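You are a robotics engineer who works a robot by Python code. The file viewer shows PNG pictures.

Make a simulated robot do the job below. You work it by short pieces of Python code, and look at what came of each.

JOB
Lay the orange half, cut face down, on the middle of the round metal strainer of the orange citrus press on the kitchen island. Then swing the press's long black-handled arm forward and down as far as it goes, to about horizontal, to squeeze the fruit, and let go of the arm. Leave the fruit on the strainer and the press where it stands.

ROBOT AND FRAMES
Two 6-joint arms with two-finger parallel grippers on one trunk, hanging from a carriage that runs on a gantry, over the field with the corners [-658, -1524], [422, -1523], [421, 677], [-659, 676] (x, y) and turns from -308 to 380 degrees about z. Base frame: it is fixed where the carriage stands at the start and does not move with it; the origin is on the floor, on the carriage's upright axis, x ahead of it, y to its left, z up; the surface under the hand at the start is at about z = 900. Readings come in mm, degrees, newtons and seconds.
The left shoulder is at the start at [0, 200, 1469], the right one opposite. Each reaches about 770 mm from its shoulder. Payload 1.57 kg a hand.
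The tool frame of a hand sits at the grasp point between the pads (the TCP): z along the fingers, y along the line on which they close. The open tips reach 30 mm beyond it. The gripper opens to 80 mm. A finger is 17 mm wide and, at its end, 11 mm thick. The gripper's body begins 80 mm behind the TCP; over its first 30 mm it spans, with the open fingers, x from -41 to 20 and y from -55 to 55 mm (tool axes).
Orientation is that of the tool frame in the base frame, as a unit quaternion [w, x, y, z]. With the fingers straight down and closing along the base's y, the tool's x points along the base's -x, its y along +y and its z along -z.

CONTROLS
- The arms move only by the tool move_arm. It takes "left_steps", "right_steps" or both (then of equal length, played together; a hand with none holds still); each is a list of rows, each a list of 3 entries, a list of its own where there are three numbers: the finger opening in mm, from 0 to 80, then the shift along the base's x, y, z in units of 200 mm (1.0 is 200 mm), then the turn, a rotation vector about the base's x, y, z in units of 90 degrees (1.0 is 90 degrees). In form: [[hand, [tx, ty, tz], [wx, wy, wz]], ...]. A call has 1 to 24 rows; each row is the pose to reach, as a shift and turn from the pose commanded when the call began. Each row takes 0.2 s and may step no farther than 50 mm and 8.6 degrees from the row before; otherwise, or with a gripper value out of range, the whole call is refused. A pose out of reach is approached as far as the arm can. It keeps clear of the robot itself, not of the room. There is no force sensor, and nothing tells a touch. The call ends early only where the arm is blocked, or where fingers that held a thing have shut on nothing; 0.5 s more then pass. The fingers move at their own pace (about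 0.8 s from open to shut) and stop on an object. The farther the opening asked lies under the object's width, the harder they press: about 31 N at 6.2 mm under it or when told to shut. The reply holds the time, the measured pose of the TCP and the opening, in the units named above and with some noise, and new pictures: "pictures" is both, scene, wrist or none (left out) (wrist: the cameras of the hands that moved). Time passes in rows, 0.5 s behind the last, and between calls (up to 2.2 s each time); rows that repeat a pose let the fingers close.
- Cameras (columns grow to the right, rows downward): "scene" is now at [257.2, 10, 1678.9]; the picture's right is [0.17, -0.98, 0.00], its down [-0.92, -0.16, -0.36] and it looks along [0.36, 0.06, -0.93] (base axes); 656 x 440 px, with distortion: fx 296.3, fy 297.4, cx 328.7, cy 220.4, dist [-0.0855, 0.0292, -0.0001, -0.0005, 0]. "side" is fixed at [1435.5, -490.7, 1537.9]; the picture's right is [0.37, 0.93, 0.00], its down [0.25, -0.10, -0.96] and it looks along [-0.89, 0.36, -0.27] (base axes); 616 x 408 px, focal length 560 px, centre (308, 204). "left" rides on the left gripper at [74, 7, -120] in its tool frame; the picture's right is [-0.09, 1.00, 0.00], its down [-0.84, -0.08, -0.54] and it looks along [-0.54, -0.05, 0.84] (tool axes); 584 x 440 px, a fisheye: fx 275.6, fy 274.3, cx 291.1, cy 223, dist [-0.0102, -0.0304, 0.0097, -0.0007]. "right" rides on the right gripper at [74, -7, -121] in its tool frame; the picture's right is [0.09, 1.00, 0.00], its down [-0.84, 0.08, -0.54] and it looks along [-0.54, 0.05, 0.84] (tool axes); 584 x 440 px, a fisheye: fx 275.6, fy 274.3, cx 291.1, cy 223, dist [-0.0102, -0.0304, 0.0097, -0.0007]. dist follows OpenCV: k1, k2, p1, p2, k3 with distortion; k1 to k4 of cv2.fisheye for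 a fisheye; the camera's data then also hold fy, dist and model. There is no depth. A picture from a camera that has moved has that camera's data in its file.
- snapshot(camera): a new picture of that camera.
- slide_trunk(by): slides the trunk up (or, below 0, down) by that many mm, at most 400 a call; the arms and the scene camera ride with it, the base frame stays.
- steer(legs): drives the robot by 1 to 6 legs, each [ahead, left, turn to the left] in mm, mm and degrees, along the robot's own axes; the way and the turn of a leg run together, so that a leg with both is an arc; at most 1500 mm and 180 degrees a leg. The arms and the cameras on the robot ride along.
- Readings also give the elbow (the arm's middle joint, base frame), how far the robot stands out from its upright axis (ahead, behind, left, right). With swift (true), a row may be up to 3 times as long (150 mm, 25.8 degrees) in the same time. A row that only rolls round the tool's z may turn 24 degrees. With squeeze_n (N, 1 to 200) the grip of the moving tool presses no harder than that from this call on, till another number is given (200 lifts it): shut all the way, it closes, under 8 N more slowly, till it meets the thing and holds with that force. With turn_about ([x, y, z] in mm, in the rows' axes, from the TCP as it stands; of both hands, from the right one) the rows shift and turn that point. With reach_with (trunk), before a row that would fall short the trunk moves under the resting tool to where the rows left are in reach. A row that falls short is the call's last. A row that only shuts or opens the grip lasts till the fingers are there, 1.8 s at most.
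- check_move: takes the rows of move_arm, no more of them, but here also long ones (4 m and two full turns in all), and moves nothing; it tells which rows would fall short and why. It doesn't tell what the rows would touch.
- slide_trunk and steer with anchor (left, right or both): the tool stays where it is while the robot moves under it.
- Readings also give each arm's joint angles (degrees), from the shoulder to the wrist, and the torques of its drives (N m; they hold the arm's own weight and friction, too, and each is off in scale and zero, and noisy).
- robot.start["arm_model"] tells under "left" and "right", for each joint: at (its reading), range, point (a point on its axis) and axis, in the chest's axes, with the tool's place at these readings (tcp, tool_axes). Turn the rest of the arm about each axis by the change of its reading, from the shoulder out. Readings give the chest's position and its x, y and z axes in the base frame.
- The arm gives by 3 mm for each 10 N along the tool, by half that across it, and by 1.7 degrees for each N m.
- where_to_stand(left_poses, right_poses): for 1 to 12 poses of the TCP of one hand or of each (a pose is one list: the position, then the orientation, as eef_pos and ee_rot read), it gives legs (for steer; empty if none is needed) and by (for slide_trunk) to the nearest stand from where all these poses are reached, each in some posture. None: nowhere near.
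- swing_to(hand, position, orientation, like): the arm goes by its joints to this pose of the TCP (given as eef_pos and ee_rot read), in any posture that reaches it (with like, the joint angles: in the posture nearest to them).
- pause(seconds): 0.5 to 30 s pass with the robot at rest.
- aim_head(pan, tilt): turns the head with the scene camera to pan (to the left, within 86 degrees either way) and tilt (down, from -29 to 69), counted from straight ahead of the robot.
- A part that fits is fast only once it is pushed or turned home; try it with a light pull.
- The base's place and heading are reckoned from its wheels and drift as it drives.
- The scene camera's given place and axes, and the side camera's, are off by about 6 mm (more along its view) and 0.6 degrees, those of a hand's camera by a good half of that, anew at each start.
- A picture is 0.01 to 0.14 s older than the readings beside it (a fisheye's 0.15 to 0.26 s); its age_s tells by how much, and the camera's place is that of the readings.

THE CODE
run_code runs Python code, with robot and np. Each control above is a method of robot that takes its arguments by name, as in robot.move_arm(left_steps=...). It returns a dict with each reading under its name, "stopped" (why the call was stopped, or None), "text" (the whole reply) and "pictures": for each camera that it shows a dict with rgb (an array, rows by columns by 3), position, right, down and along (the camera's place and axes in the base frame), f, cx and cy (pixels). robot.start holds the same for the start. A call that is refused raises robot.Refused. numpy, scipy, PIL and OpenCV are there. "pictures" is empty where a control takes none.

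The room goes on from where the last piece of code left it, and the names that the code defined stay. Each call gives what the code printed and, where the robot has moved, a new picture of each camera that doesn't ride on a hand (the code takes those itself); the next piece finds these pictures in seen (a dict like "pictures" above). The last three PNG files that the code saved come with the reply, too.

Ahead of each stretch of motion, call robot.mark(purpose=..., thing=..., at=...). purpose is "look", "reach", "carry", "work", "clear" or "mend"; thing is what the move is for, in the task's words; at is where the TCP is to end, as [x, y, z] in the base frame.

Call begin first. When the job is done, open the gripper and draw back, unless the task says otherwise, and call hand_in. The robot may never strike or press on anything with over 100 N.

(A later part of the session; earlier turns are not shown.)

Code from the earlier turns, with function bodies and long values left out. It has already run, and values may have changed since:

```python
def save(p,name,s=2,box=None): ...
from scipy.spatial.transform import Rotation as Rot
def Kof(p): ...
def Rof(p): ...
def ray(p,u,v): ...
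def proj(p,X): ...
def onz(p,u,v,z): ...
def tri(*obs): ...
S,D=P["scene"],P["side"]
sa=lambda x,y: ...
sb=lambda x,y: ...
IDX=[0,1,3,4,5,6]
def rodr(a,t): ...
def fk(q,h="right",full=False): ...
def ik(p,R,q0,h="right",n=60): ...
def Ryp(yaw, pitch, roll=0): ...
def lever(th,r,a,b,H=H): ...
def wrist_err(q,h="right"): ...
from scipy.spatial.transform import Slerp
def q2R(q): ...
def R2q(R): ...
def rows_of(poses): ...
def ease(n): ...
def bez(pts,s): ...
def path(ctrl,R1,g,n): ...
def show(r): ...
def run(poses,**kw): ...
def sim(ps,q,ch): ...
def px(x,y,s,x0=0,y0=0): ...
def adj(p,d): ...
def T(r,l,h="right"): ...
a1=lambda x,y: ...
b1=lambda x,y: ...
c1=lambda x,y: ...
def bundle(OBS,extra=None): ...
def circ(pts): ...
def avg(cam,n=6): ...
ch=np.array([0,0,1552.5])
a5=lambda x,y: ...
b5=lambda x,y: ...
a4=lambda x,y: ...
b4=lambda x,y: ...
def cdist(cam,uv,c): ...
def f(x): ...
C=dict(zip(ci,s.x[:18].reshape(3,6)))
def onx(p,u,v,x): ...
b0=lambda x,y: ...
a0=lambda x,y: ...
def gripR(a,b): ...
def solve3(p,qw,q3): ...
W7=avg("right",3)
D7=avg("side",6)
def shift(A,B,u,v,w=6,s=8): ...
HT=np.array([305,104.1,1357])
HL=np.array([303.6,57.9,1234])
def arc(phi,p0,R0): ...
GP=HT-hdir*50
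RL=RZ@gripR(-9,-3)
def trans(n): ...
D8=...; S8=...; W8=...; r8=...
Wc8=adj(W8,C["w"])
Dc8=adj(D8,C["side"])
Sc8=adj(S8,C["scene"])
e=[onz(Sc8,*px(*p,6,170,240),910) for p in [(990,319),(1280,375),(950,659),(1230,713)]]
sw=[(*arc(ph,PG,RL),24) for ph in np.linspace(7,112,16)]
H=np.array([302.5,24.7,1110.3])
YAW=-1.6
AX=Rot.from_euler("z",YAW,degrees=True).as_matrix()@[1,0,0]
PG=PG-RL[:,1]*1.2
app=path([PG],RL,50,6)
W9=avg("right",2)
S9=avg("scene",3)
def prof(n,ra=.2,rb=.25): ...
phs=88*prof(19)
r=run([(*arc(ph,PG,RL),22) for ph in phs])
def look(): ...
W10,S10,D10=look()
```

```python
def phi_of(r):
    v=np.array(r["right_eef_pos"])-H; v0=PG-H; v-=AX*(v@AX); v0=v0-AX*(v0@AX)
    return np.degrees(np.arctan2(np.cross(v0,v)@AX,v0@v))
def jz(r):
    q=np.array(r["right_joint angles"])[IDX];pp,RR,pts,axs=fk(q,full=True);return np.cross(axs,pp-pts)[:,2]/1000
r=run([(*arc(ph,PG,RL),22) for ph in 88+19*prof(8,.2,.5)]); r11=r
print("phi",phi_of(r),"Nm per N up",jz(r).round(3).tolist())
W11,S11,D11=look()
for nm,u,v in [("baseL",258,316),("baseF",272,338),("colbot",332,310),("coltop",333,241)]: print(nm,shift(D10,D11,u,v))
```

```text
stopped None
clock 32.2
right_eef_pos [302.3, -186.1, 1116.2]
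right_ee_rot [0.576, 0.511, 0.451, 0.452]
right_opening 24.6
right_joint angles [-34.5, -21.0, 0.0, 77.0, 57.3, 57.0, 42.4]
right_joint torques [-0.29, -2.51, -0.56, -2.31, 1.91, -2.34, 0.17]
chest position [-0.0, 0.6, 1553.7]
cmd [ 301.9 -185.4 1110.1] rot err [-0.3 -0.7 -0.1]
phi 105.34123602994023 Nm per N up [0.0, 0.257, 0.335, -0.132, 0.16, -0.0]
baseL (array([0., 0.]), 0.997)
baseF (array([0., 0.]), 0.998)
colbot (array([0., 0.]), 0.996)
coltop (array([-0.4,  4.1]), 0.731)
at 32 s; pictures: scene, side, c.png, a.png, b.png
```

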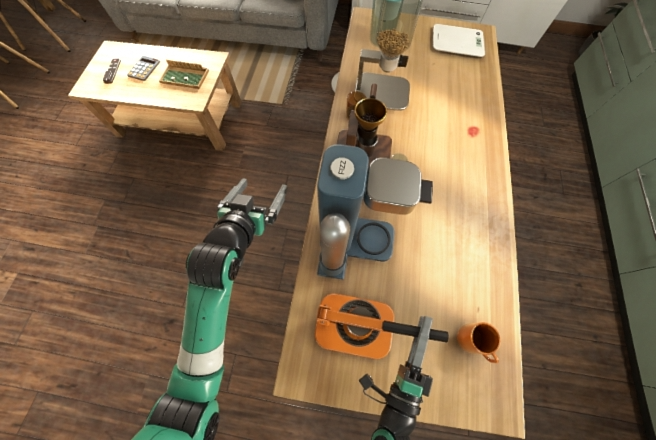

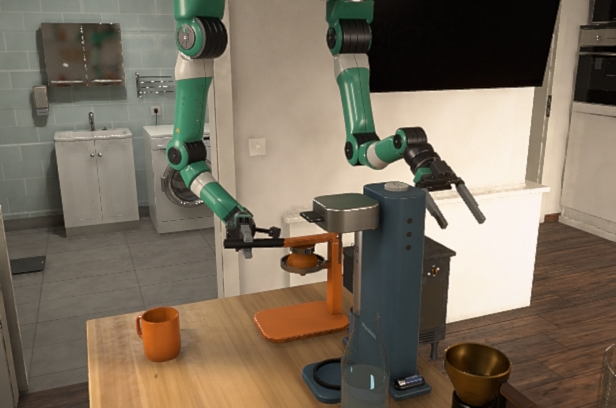

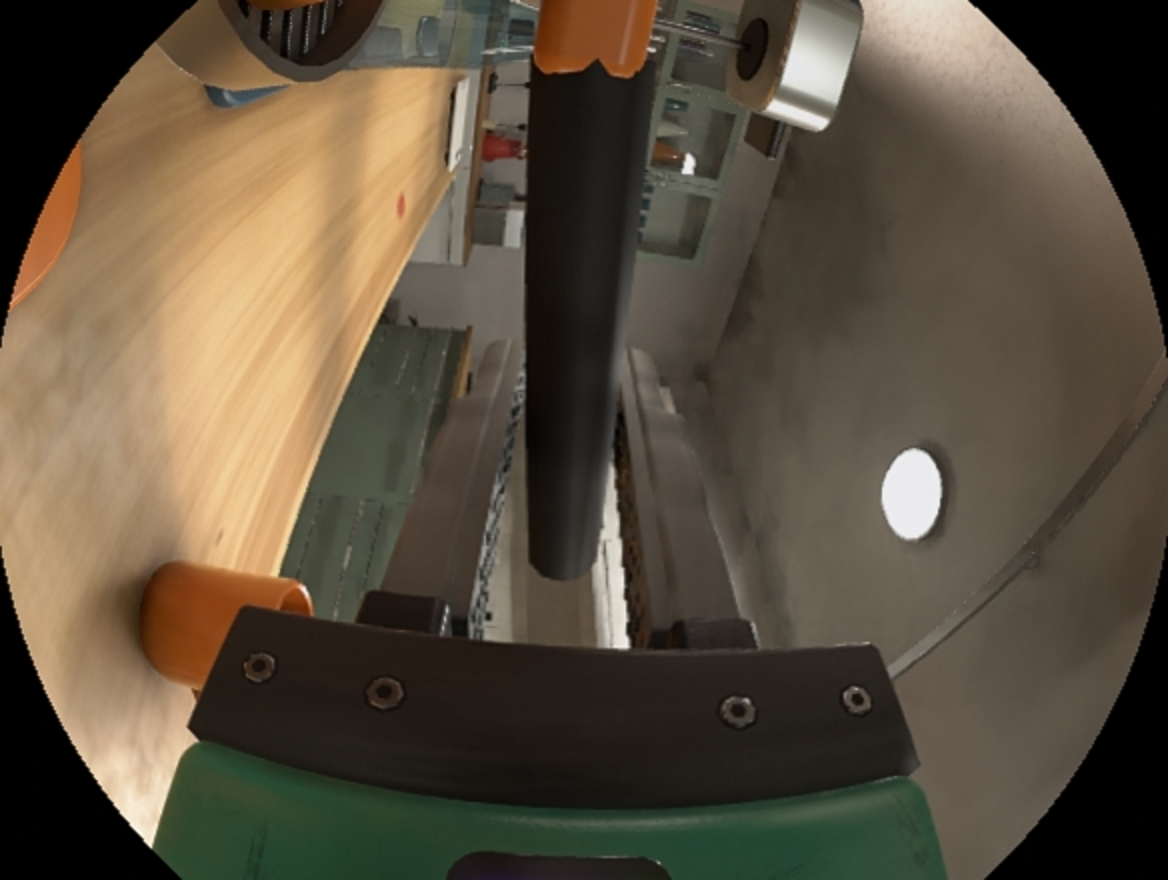

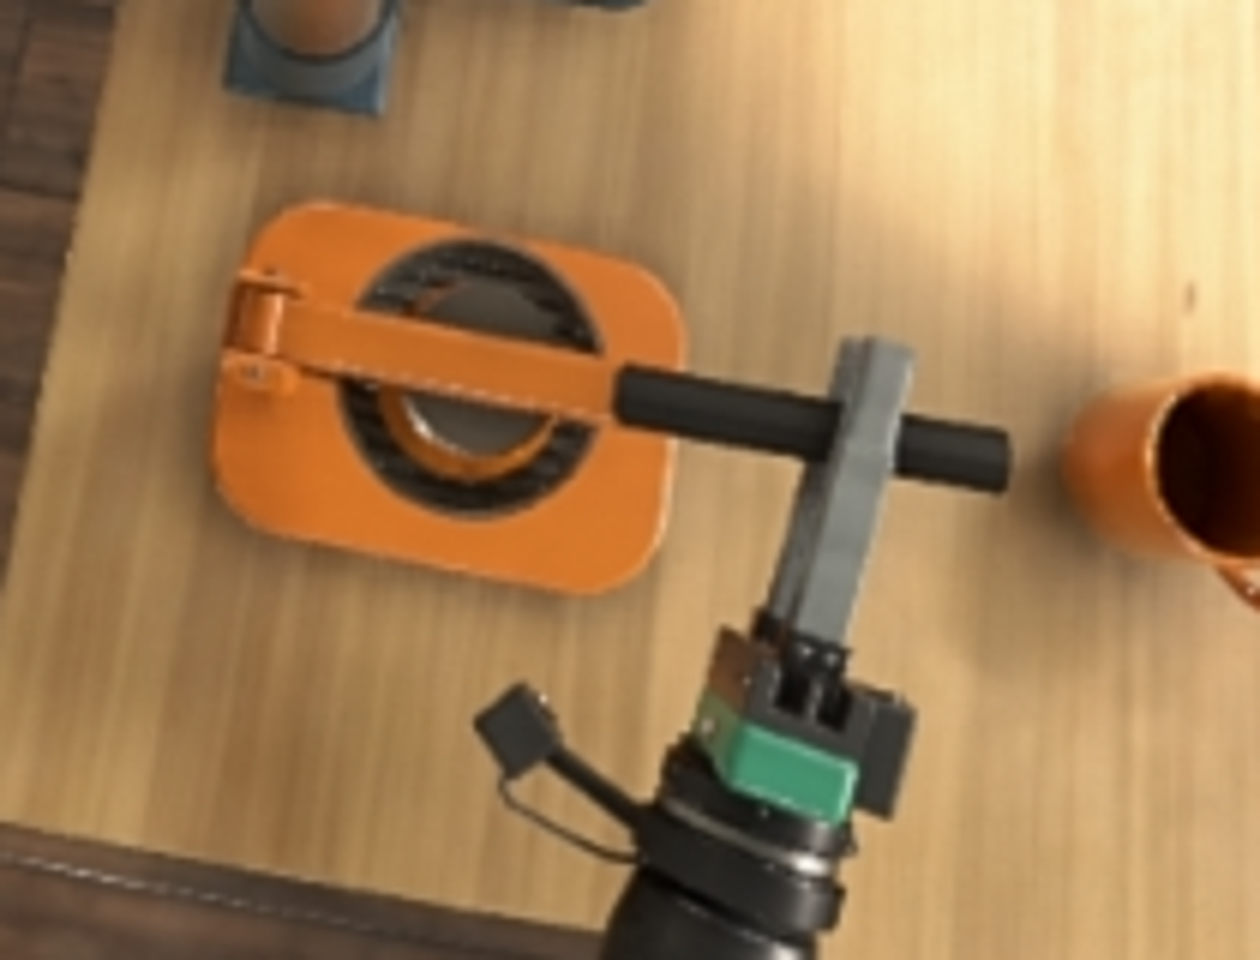

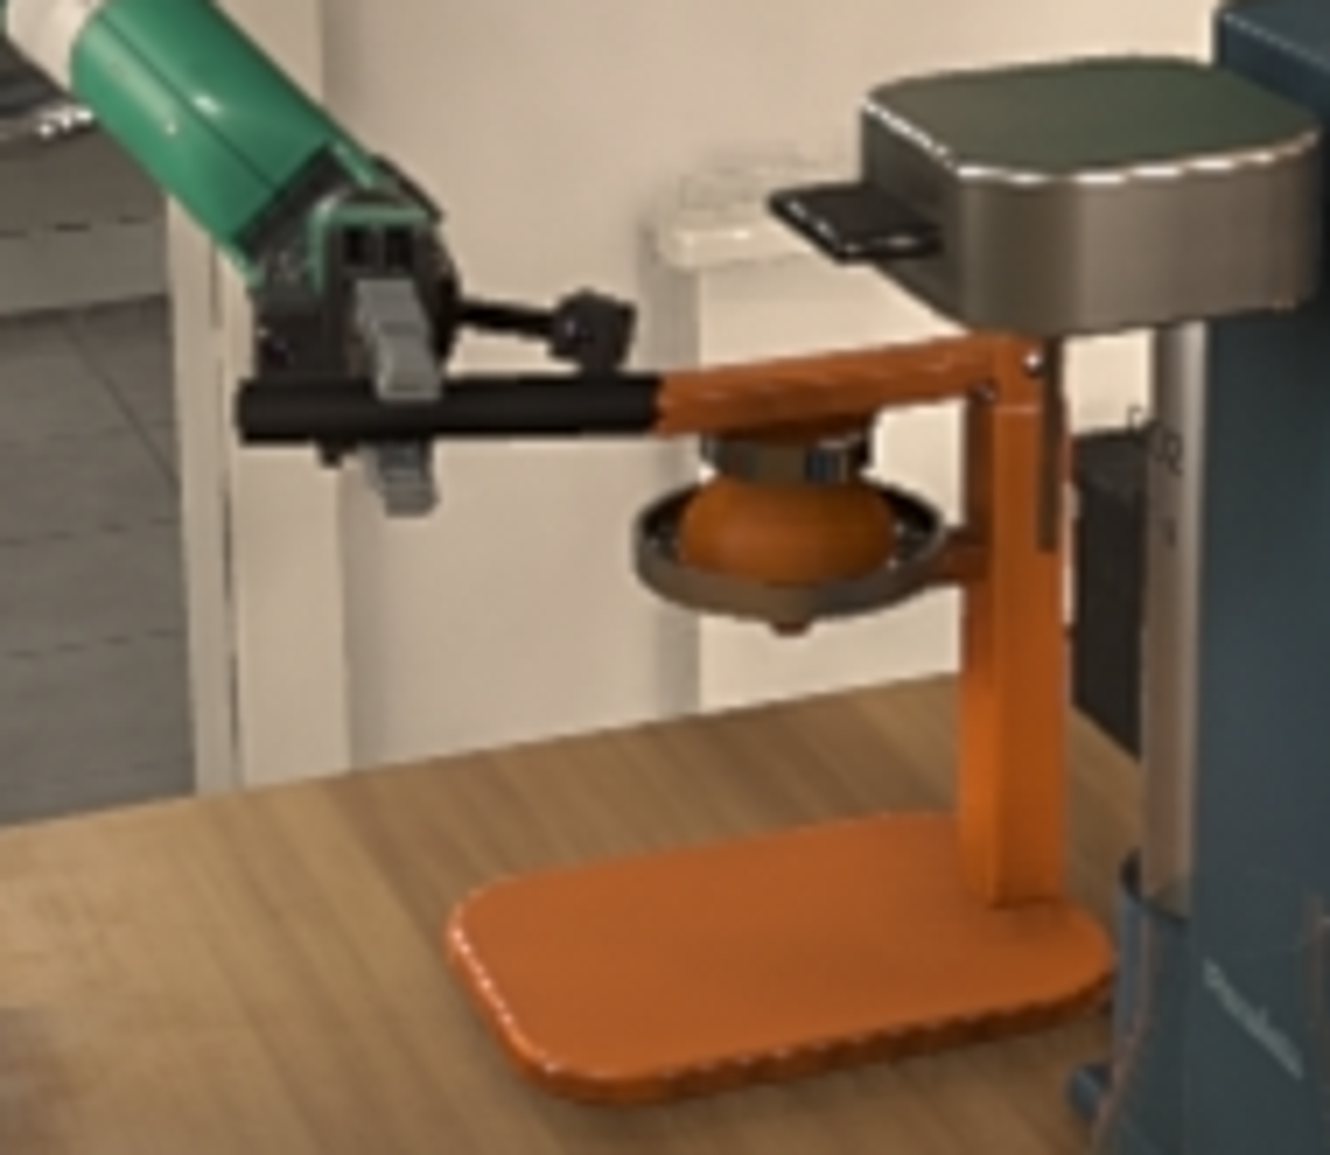

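```python
r=run([(*arc(ph,PG,RL),22) for ph in (107.7,108.5,109,109)]); r12=r
print("phi",phi_of(r))
W12,S12,D12=look()
for nm,u,v in [("baseL",258,316),("baseF",272,338),("colbot",332,310),("strainer",285,268)]: print(nm,shift(D11,D12,u,v))
def edge(Dp,u0,u1,v0,v1):
    g=Dp["rgb"][v0:v1,u0:u1].astype(float).mean((1,2)); m=(g.min()+g[-2:].mean())/2; i=np.where(g<m)[0][-1]; return v0+i+(m-g[i])/(g[i+1]-g[i])
for Dp in (D11,D12): print(round(edge(Dp,226,233,242,254),2),round(edge(Dp,258,278,242,253),2))
```

```text
stopped None
clock 33.1
right_eef_pos [301.6, -184.9, 1114.0]
right_ee_rot [0.571, 0.52, 0.439, 0.459]
right_opening 27.7
right_joint angles [-35.4, -20.4, 0.0, 75.8, 58.0, 58.3, 44.2]
right_joint torques [0.36, -6.04, -0.6, -8.45, 4.55, -5.76, 0.38]
chest position [0.1, 0.4, 1553.8]
cmd [ 301.9 -185.3 1102.8] rot err [-0.5 -1.1 -0.6]
phi 105.93343787764766
baseL (array([0., 0.]), 0.997)
baseF (array([0., 0.]), 0.999)
colbot (array([0., 0.]), 0.996)
strainer (array([0., 0.]), 0.999)
248.05 247.03
248.06 247.05
at 33 s; pictures: scene, side, c.png, a.png, b.png
```

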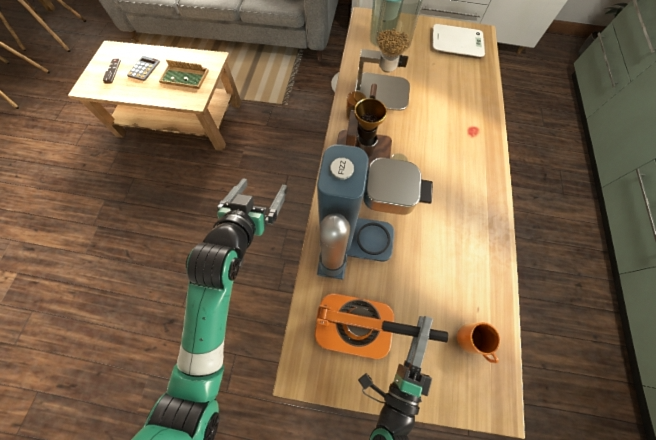

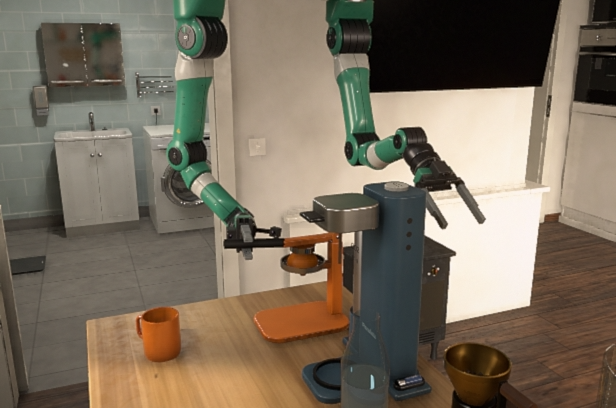

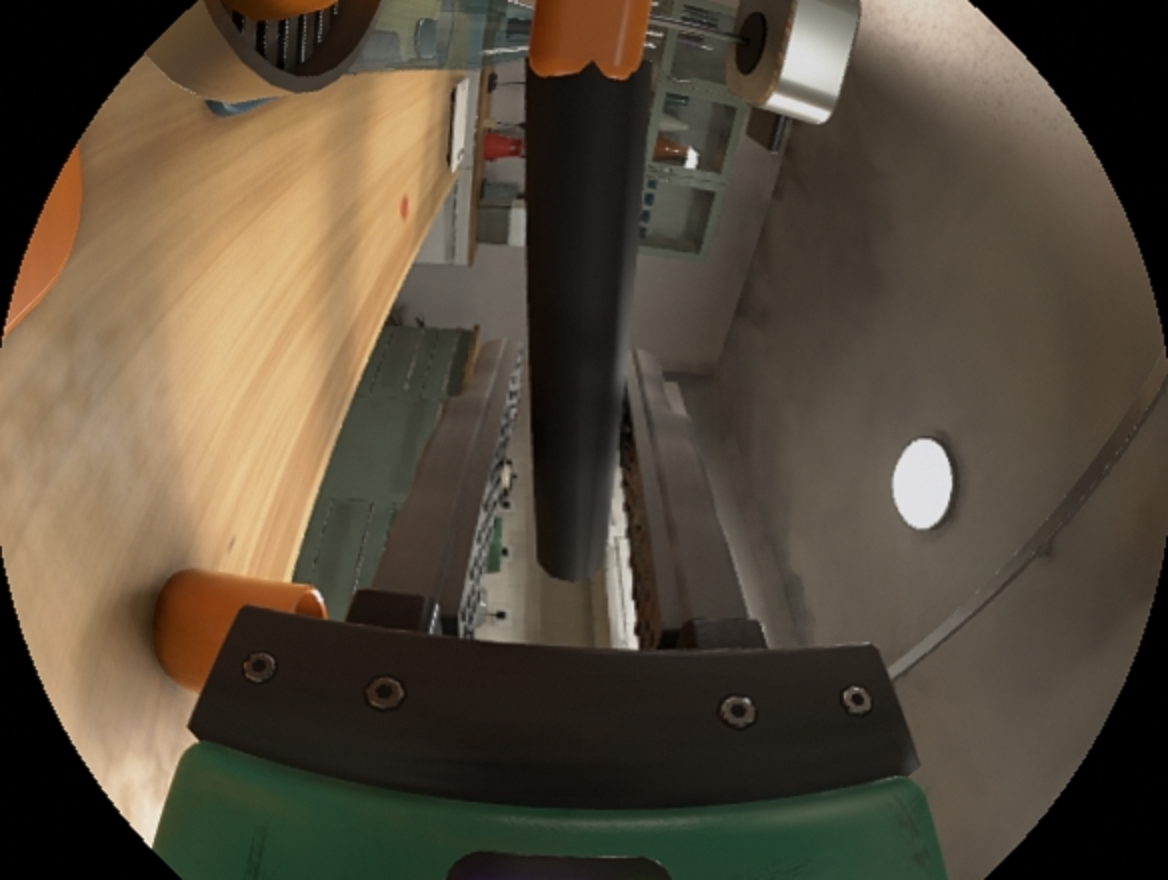

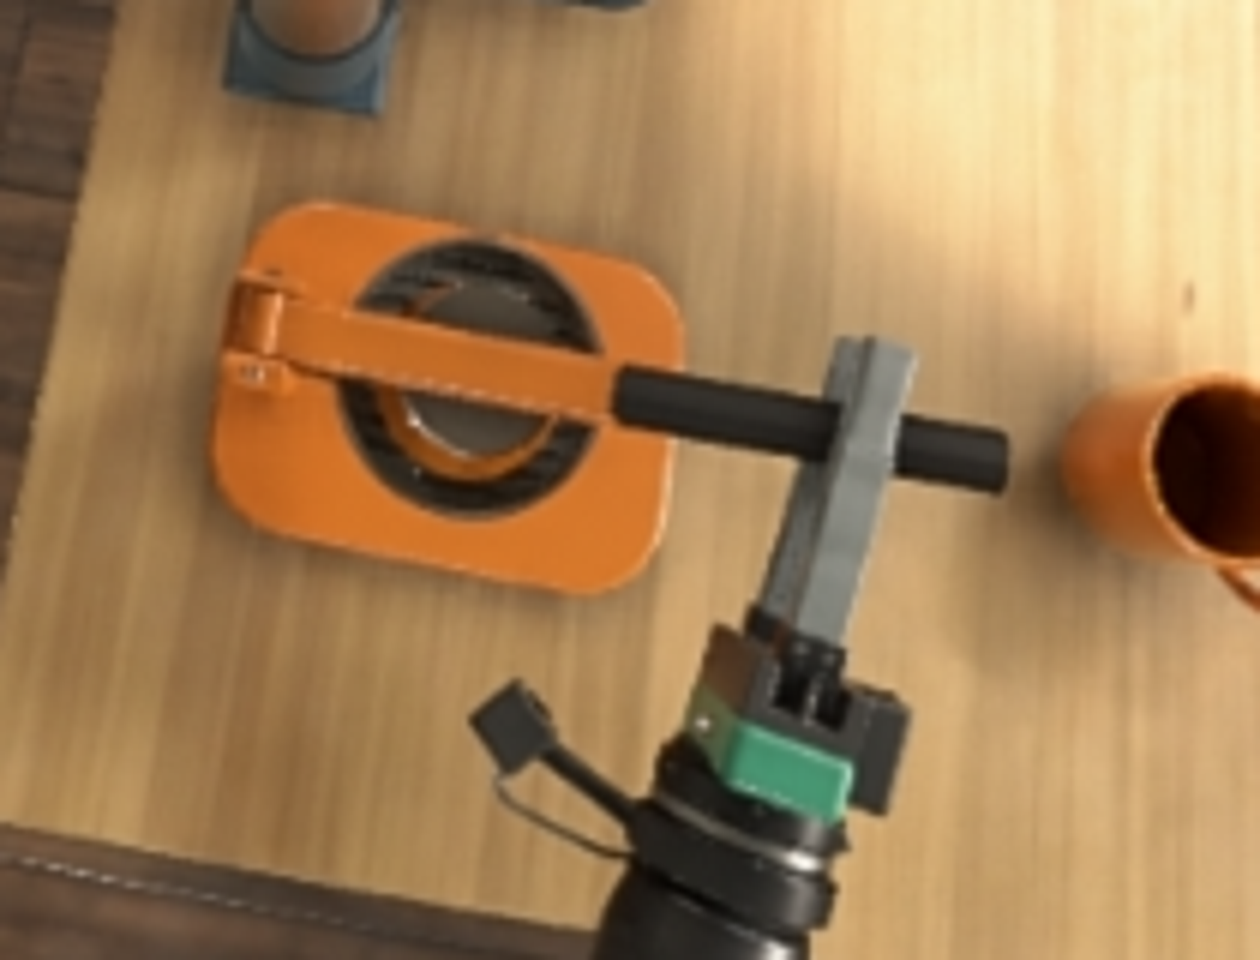

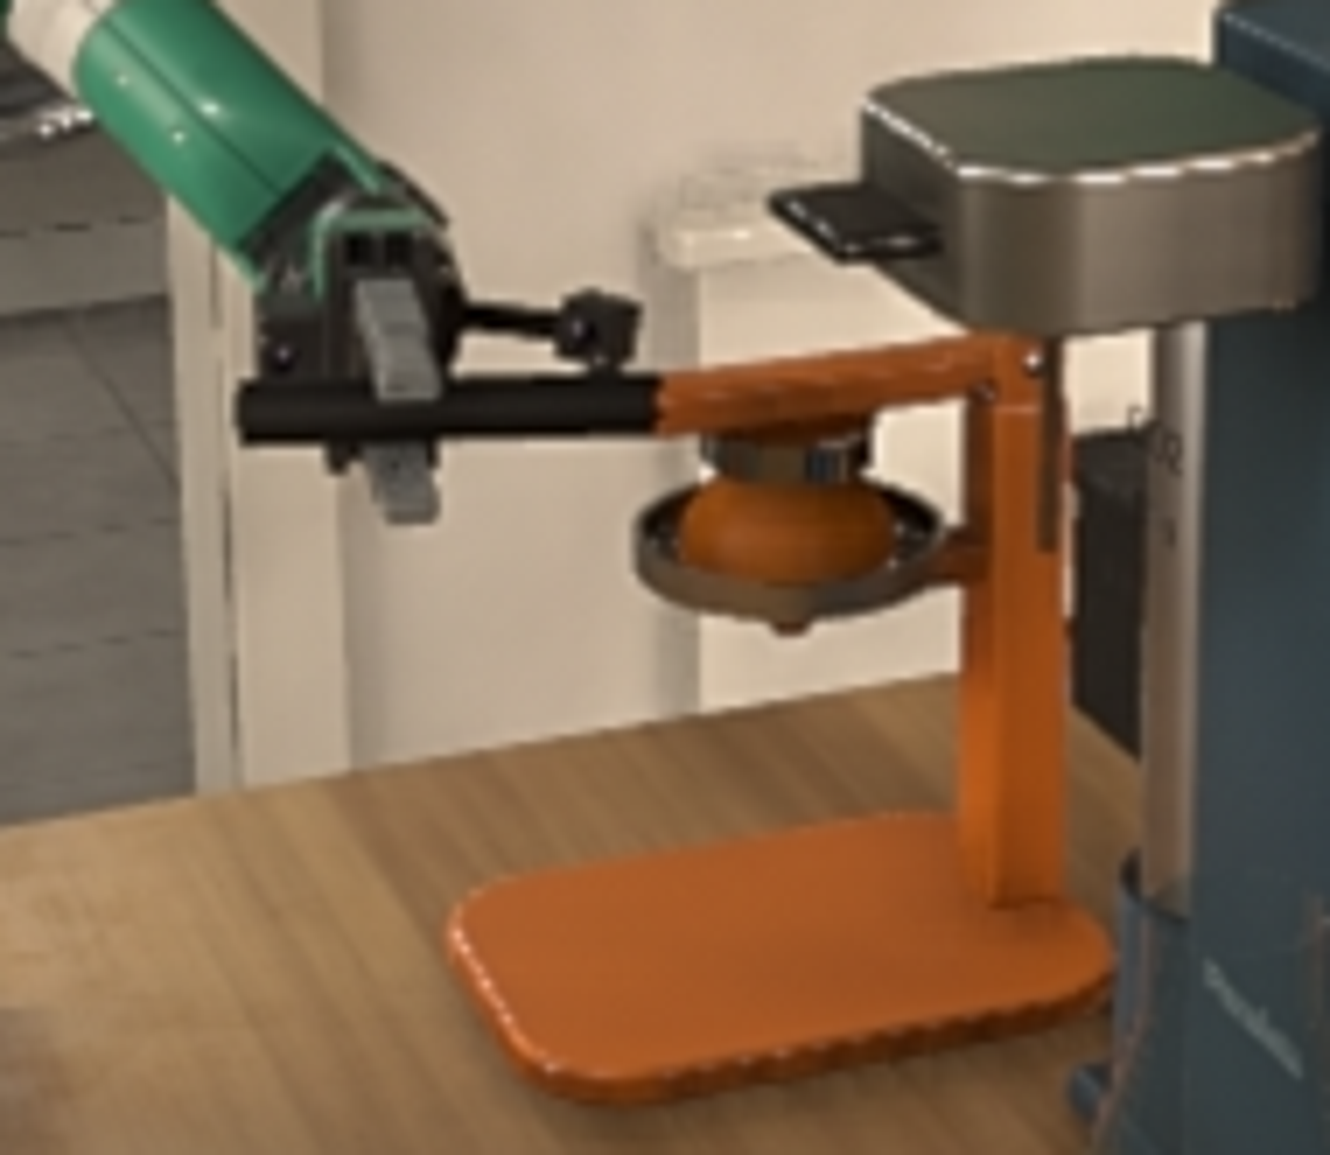

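```python
pE,RE=arc(105,PG,RL)
end=pE+[-25,-150,35]
Rend=Rot.from_euler("z",-22,degrees=True).as_matrix()@RE
sl=Slerp([0,1],Rot.from_matrix([RE,Rend]))
ps=[(*arc(107,PG,RL),80),(pE,RE,80),(pE,RE,80)]+[(bez([pE,pE+[-25,-70,4],end],s),sl(s).as_matrix(),80) for s in ease(9)]
_=sim(ps,np.array(r12["right_joint angles"])[IDX],ch)
txt=robot.check_move(right_steps=rows_of(ps))["text"];print(txt)
if txt.startswith("every"):
    robot.mark(purpose="clear",thing="press's black-handled arm",at=end.tolist())
    r=run(ps); r13=r
    W13,S13,D13=look()
    for nm,u,v in [("baseL",258,316),("baseF",272,338),("colbot",332,310)]: print(nm,shift(D12,D13,u,v))
    print("mug",shift(D,D13,160,315))
    for Dp in (D12,D13): print(round(edge(Dp,226,233,242,254),2),round(edge(Dp,258,278,242,253),2))
```

```text
[ 302. -185. 1110.] [-34.  -21.   76.5  57.   56.2  43.1] 0.0 elbow [ -64. -243. 1258.] wrist [  81. -145. 1097.]
[ 302. -185. 1117.] [-33.8 -21.9  78.9  57.4  55.4  39.8] 0.0 elbow [ -68. -245. 1259.] wrist [  81. -145. 1103.]
[ 302. -185. 1117.] [-33.8 -21.9  78.9  57.4  55.4  39.8] 0.0 elbow [ -68. -245. 1259.] wrist [  81. -145. 1103.]
[ 300. -190. 1118.] [-33.2 -22.2  79.2  57.5  55.6  39.7] 0.0 elbow [ -70. -245. 1260.] wrist [  80. -147. 1103.]
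[ 296. -203. 1119.] [-31.3 -23.2  80.1  57.6  55.7  39.8] 0.0 elbow [ -75. -246. 1261.] wrist [  77. -153. 1105.]
[ 291. -222. 1121.] [-27.5 -24.4  81.5  56.9  55.   40.1] 0.0 elbow [ -84. -243. 1263.] wrist [  75. -161. 1107.]
[ 285. -245. 1125.] [-21.3 -25.8  83.4  54.9  52.8  41.1] 0.0 elbow [ -95. -237. 1265.] wrist [  74. -171. 1111.]
[ 281. -270. 1131.] [-13.  -26.9  85.7  51.2  48.9  43. ] 0.0 elbow [-104. -224. 1267.] wrist [  75. -182. 1117.]
[ 279. -295. 1138.] [ -4.  -27.6  88.1  46.7  44.1  45.5] 0.0 elbow [-110. -207. 1269.] wrist [  78. -194. 1124.]
[ 277. -315. 1145.] [  3.7 -27.7  90.3  42.7  39.8  47.8] 0.0 elbow [-111. -192. 1269.] wrist [  82. -205. 1131.]
[ 277. -330. 1150.] [  8.6 -27.6  91.8  40.2  36.8  49.3] 0.0 elbow [-109. -183. 1269.] wrist [  85. -213. 1136.]
[ 277. -335. 1152.] [ 10.4 -27.5  92.3  39.4  35.8  49.7] 0.0 elbow [-108. -180. 1268.] wrist [  87. -216. 1138.]
every row is in reach
stopped None
clock 36.1
right_eef_pos [276.3, -335.9, 1152.5]
right_ee_rot [0.653, 0.584, 0.356, 0.325]
right_opening 79.9
right_joint angles [11.0, -27.5, 0.0, 92.2, 38.5, 35.5, 50.7]
right_joint torques [0.03, -0.67, -0.55, 4.67, -0.25, 0.83, 0.07]
chest position [-0.0, 0.8, 1553.4]
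cmd [ 276.9 -335.3 1152.4] rot err [ 0.1 -0.1  0.1]
baseL (array([0., 0.]), 0.995)
baseF (array([0., 0.]), 0.997)
colbot (array([-0.1, -0.5]), 0.946)
mug (array([0., 0.]), 0.968)
248.06 247.05
250.0 250.21
at 36 s; pictures: scene, side, c.png, a.png, b.png
```

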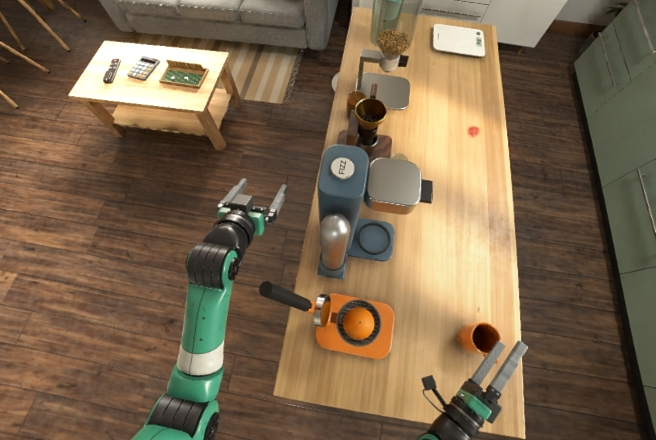

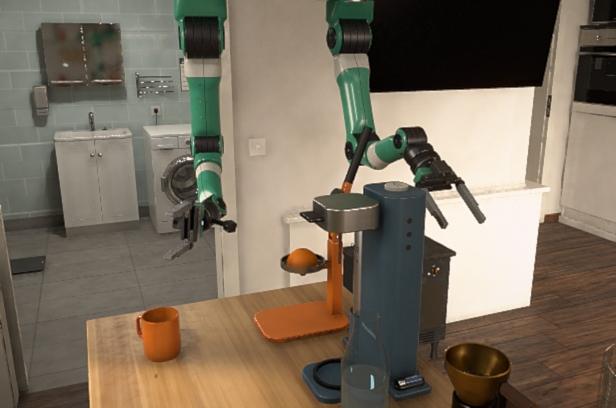

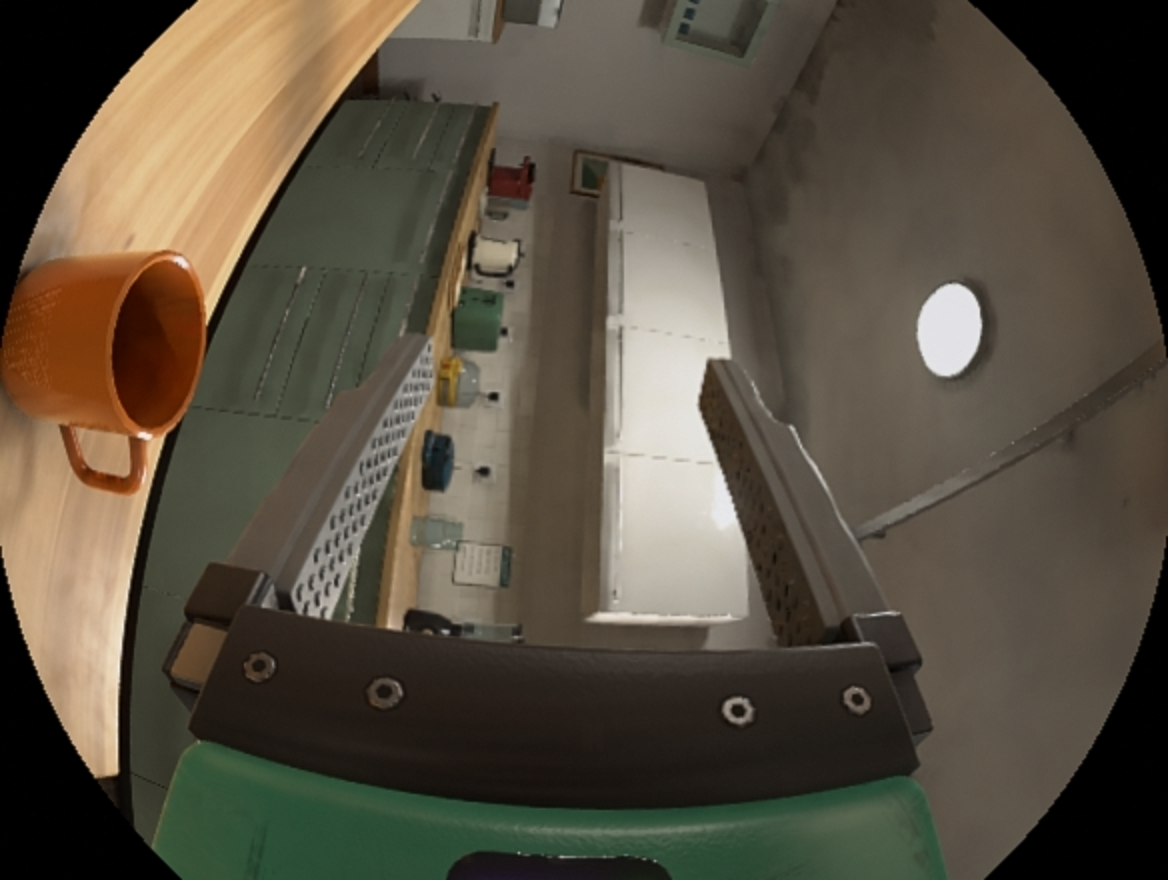

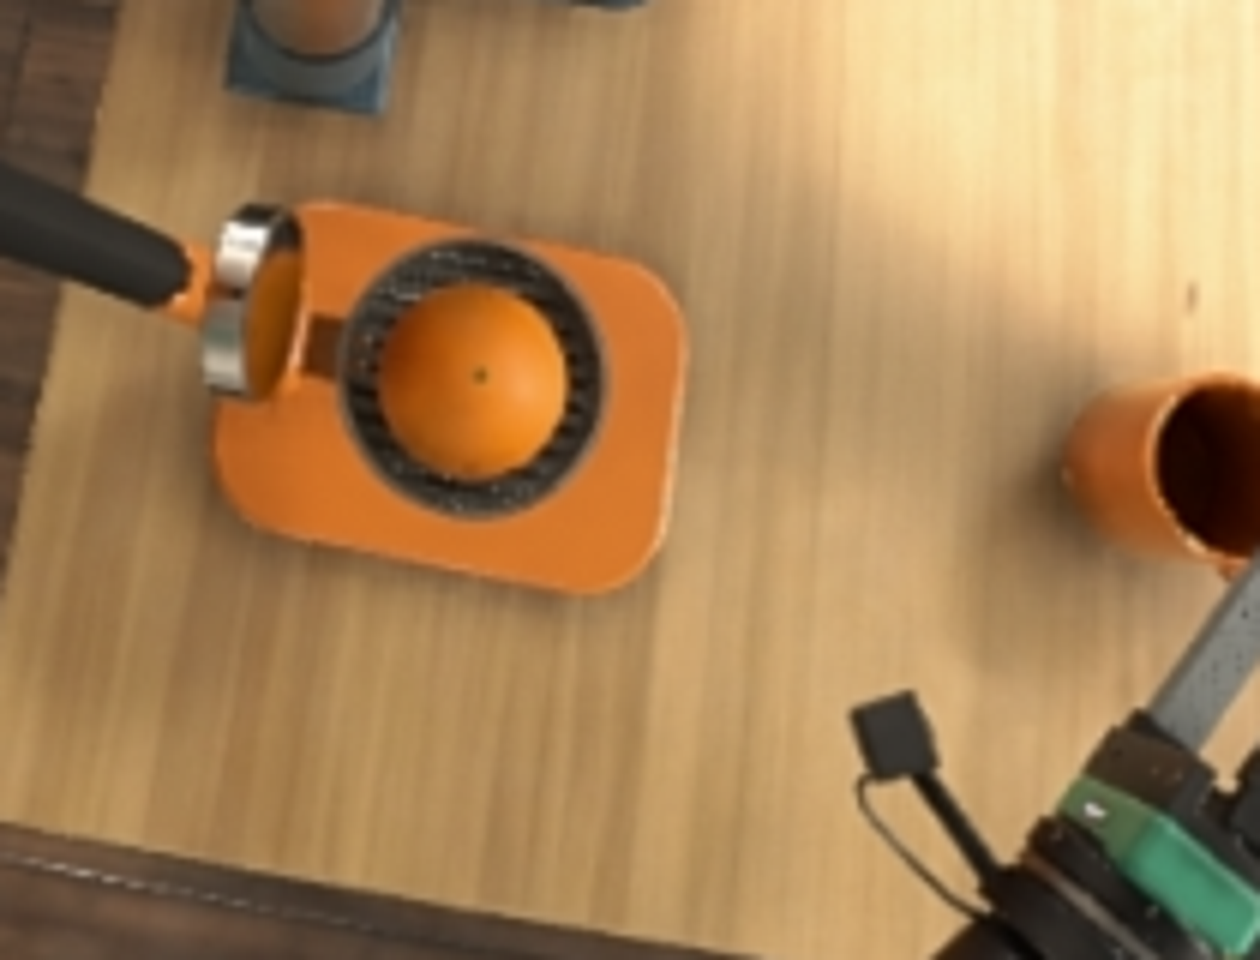

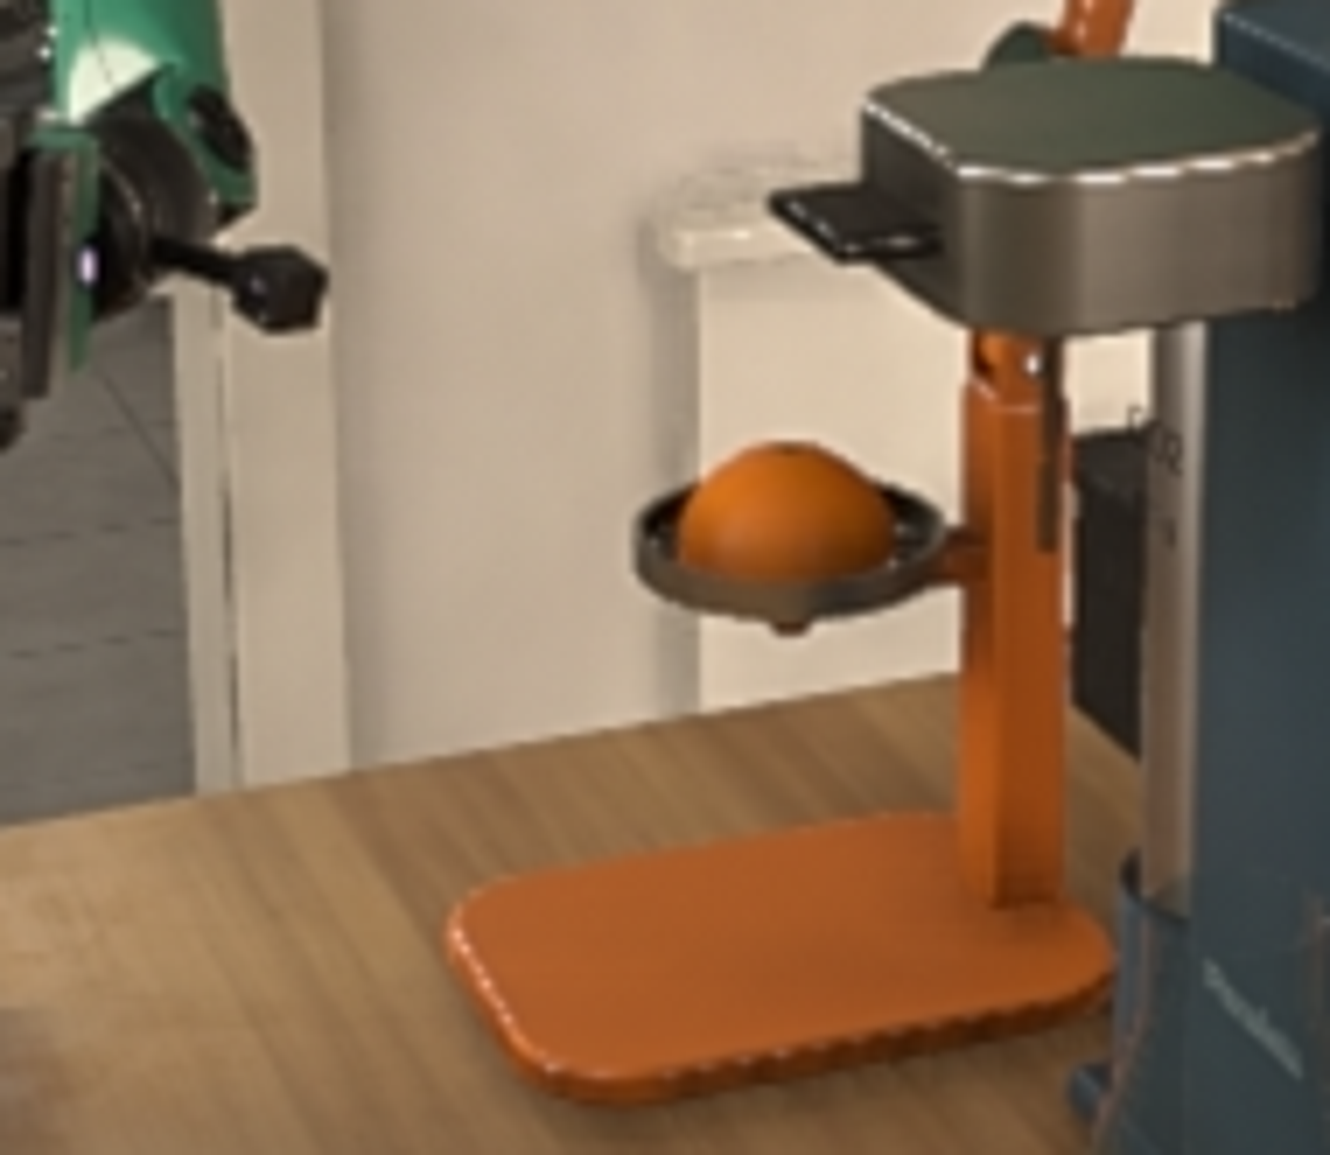

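```python
S14=avg("scene",4);Sc=adj(S14,C["scene"]);Dc=adj(D12,C["side"])
f=lambda x,y:px(x,y,6,280,260)
print("fruit",onz(Sc,*f(480,375),1085),"rim",onz(Sc,*f(473,379),1059))
g=lambda x,y:px(x,y,7,190,185)
a,b=onx(Dc,*g(240,412),295.5),onx(Dc,*g(660,404),299)
print("pressed: hinge->tip deg",np.degrees(np.arctan2(a[2]-H[2],H[1]-a[1])),"inner",np.degrees(np.arctan2(b[2]-H[2],H[1]-b[1])))
for nm,u,v in [("tip",265,288),("baseFR",390,306),("baseNL",320,344),("fruit",360,322)]: print(nm,shift(S8,S14,u,v))
```

```text
fruit [ 298.7  -54.4 1085. ] rim [ 298.3  -54.6 1059. ]
pressed: hinge->tip deg 2.494509185232778 inner -1.5102693372965523
tip (array([0.1, 0. ]), 0.984)
baseFR (array([0., 0.]), 0.999)
baseNL (array([0., 0.]), 0.998)
fruit (array([0.1, 0.1]), 0.994)
at 36 s; pictures: none, as the robot has not moved
```

Request:
hand_in()

```text
Handed in.
```

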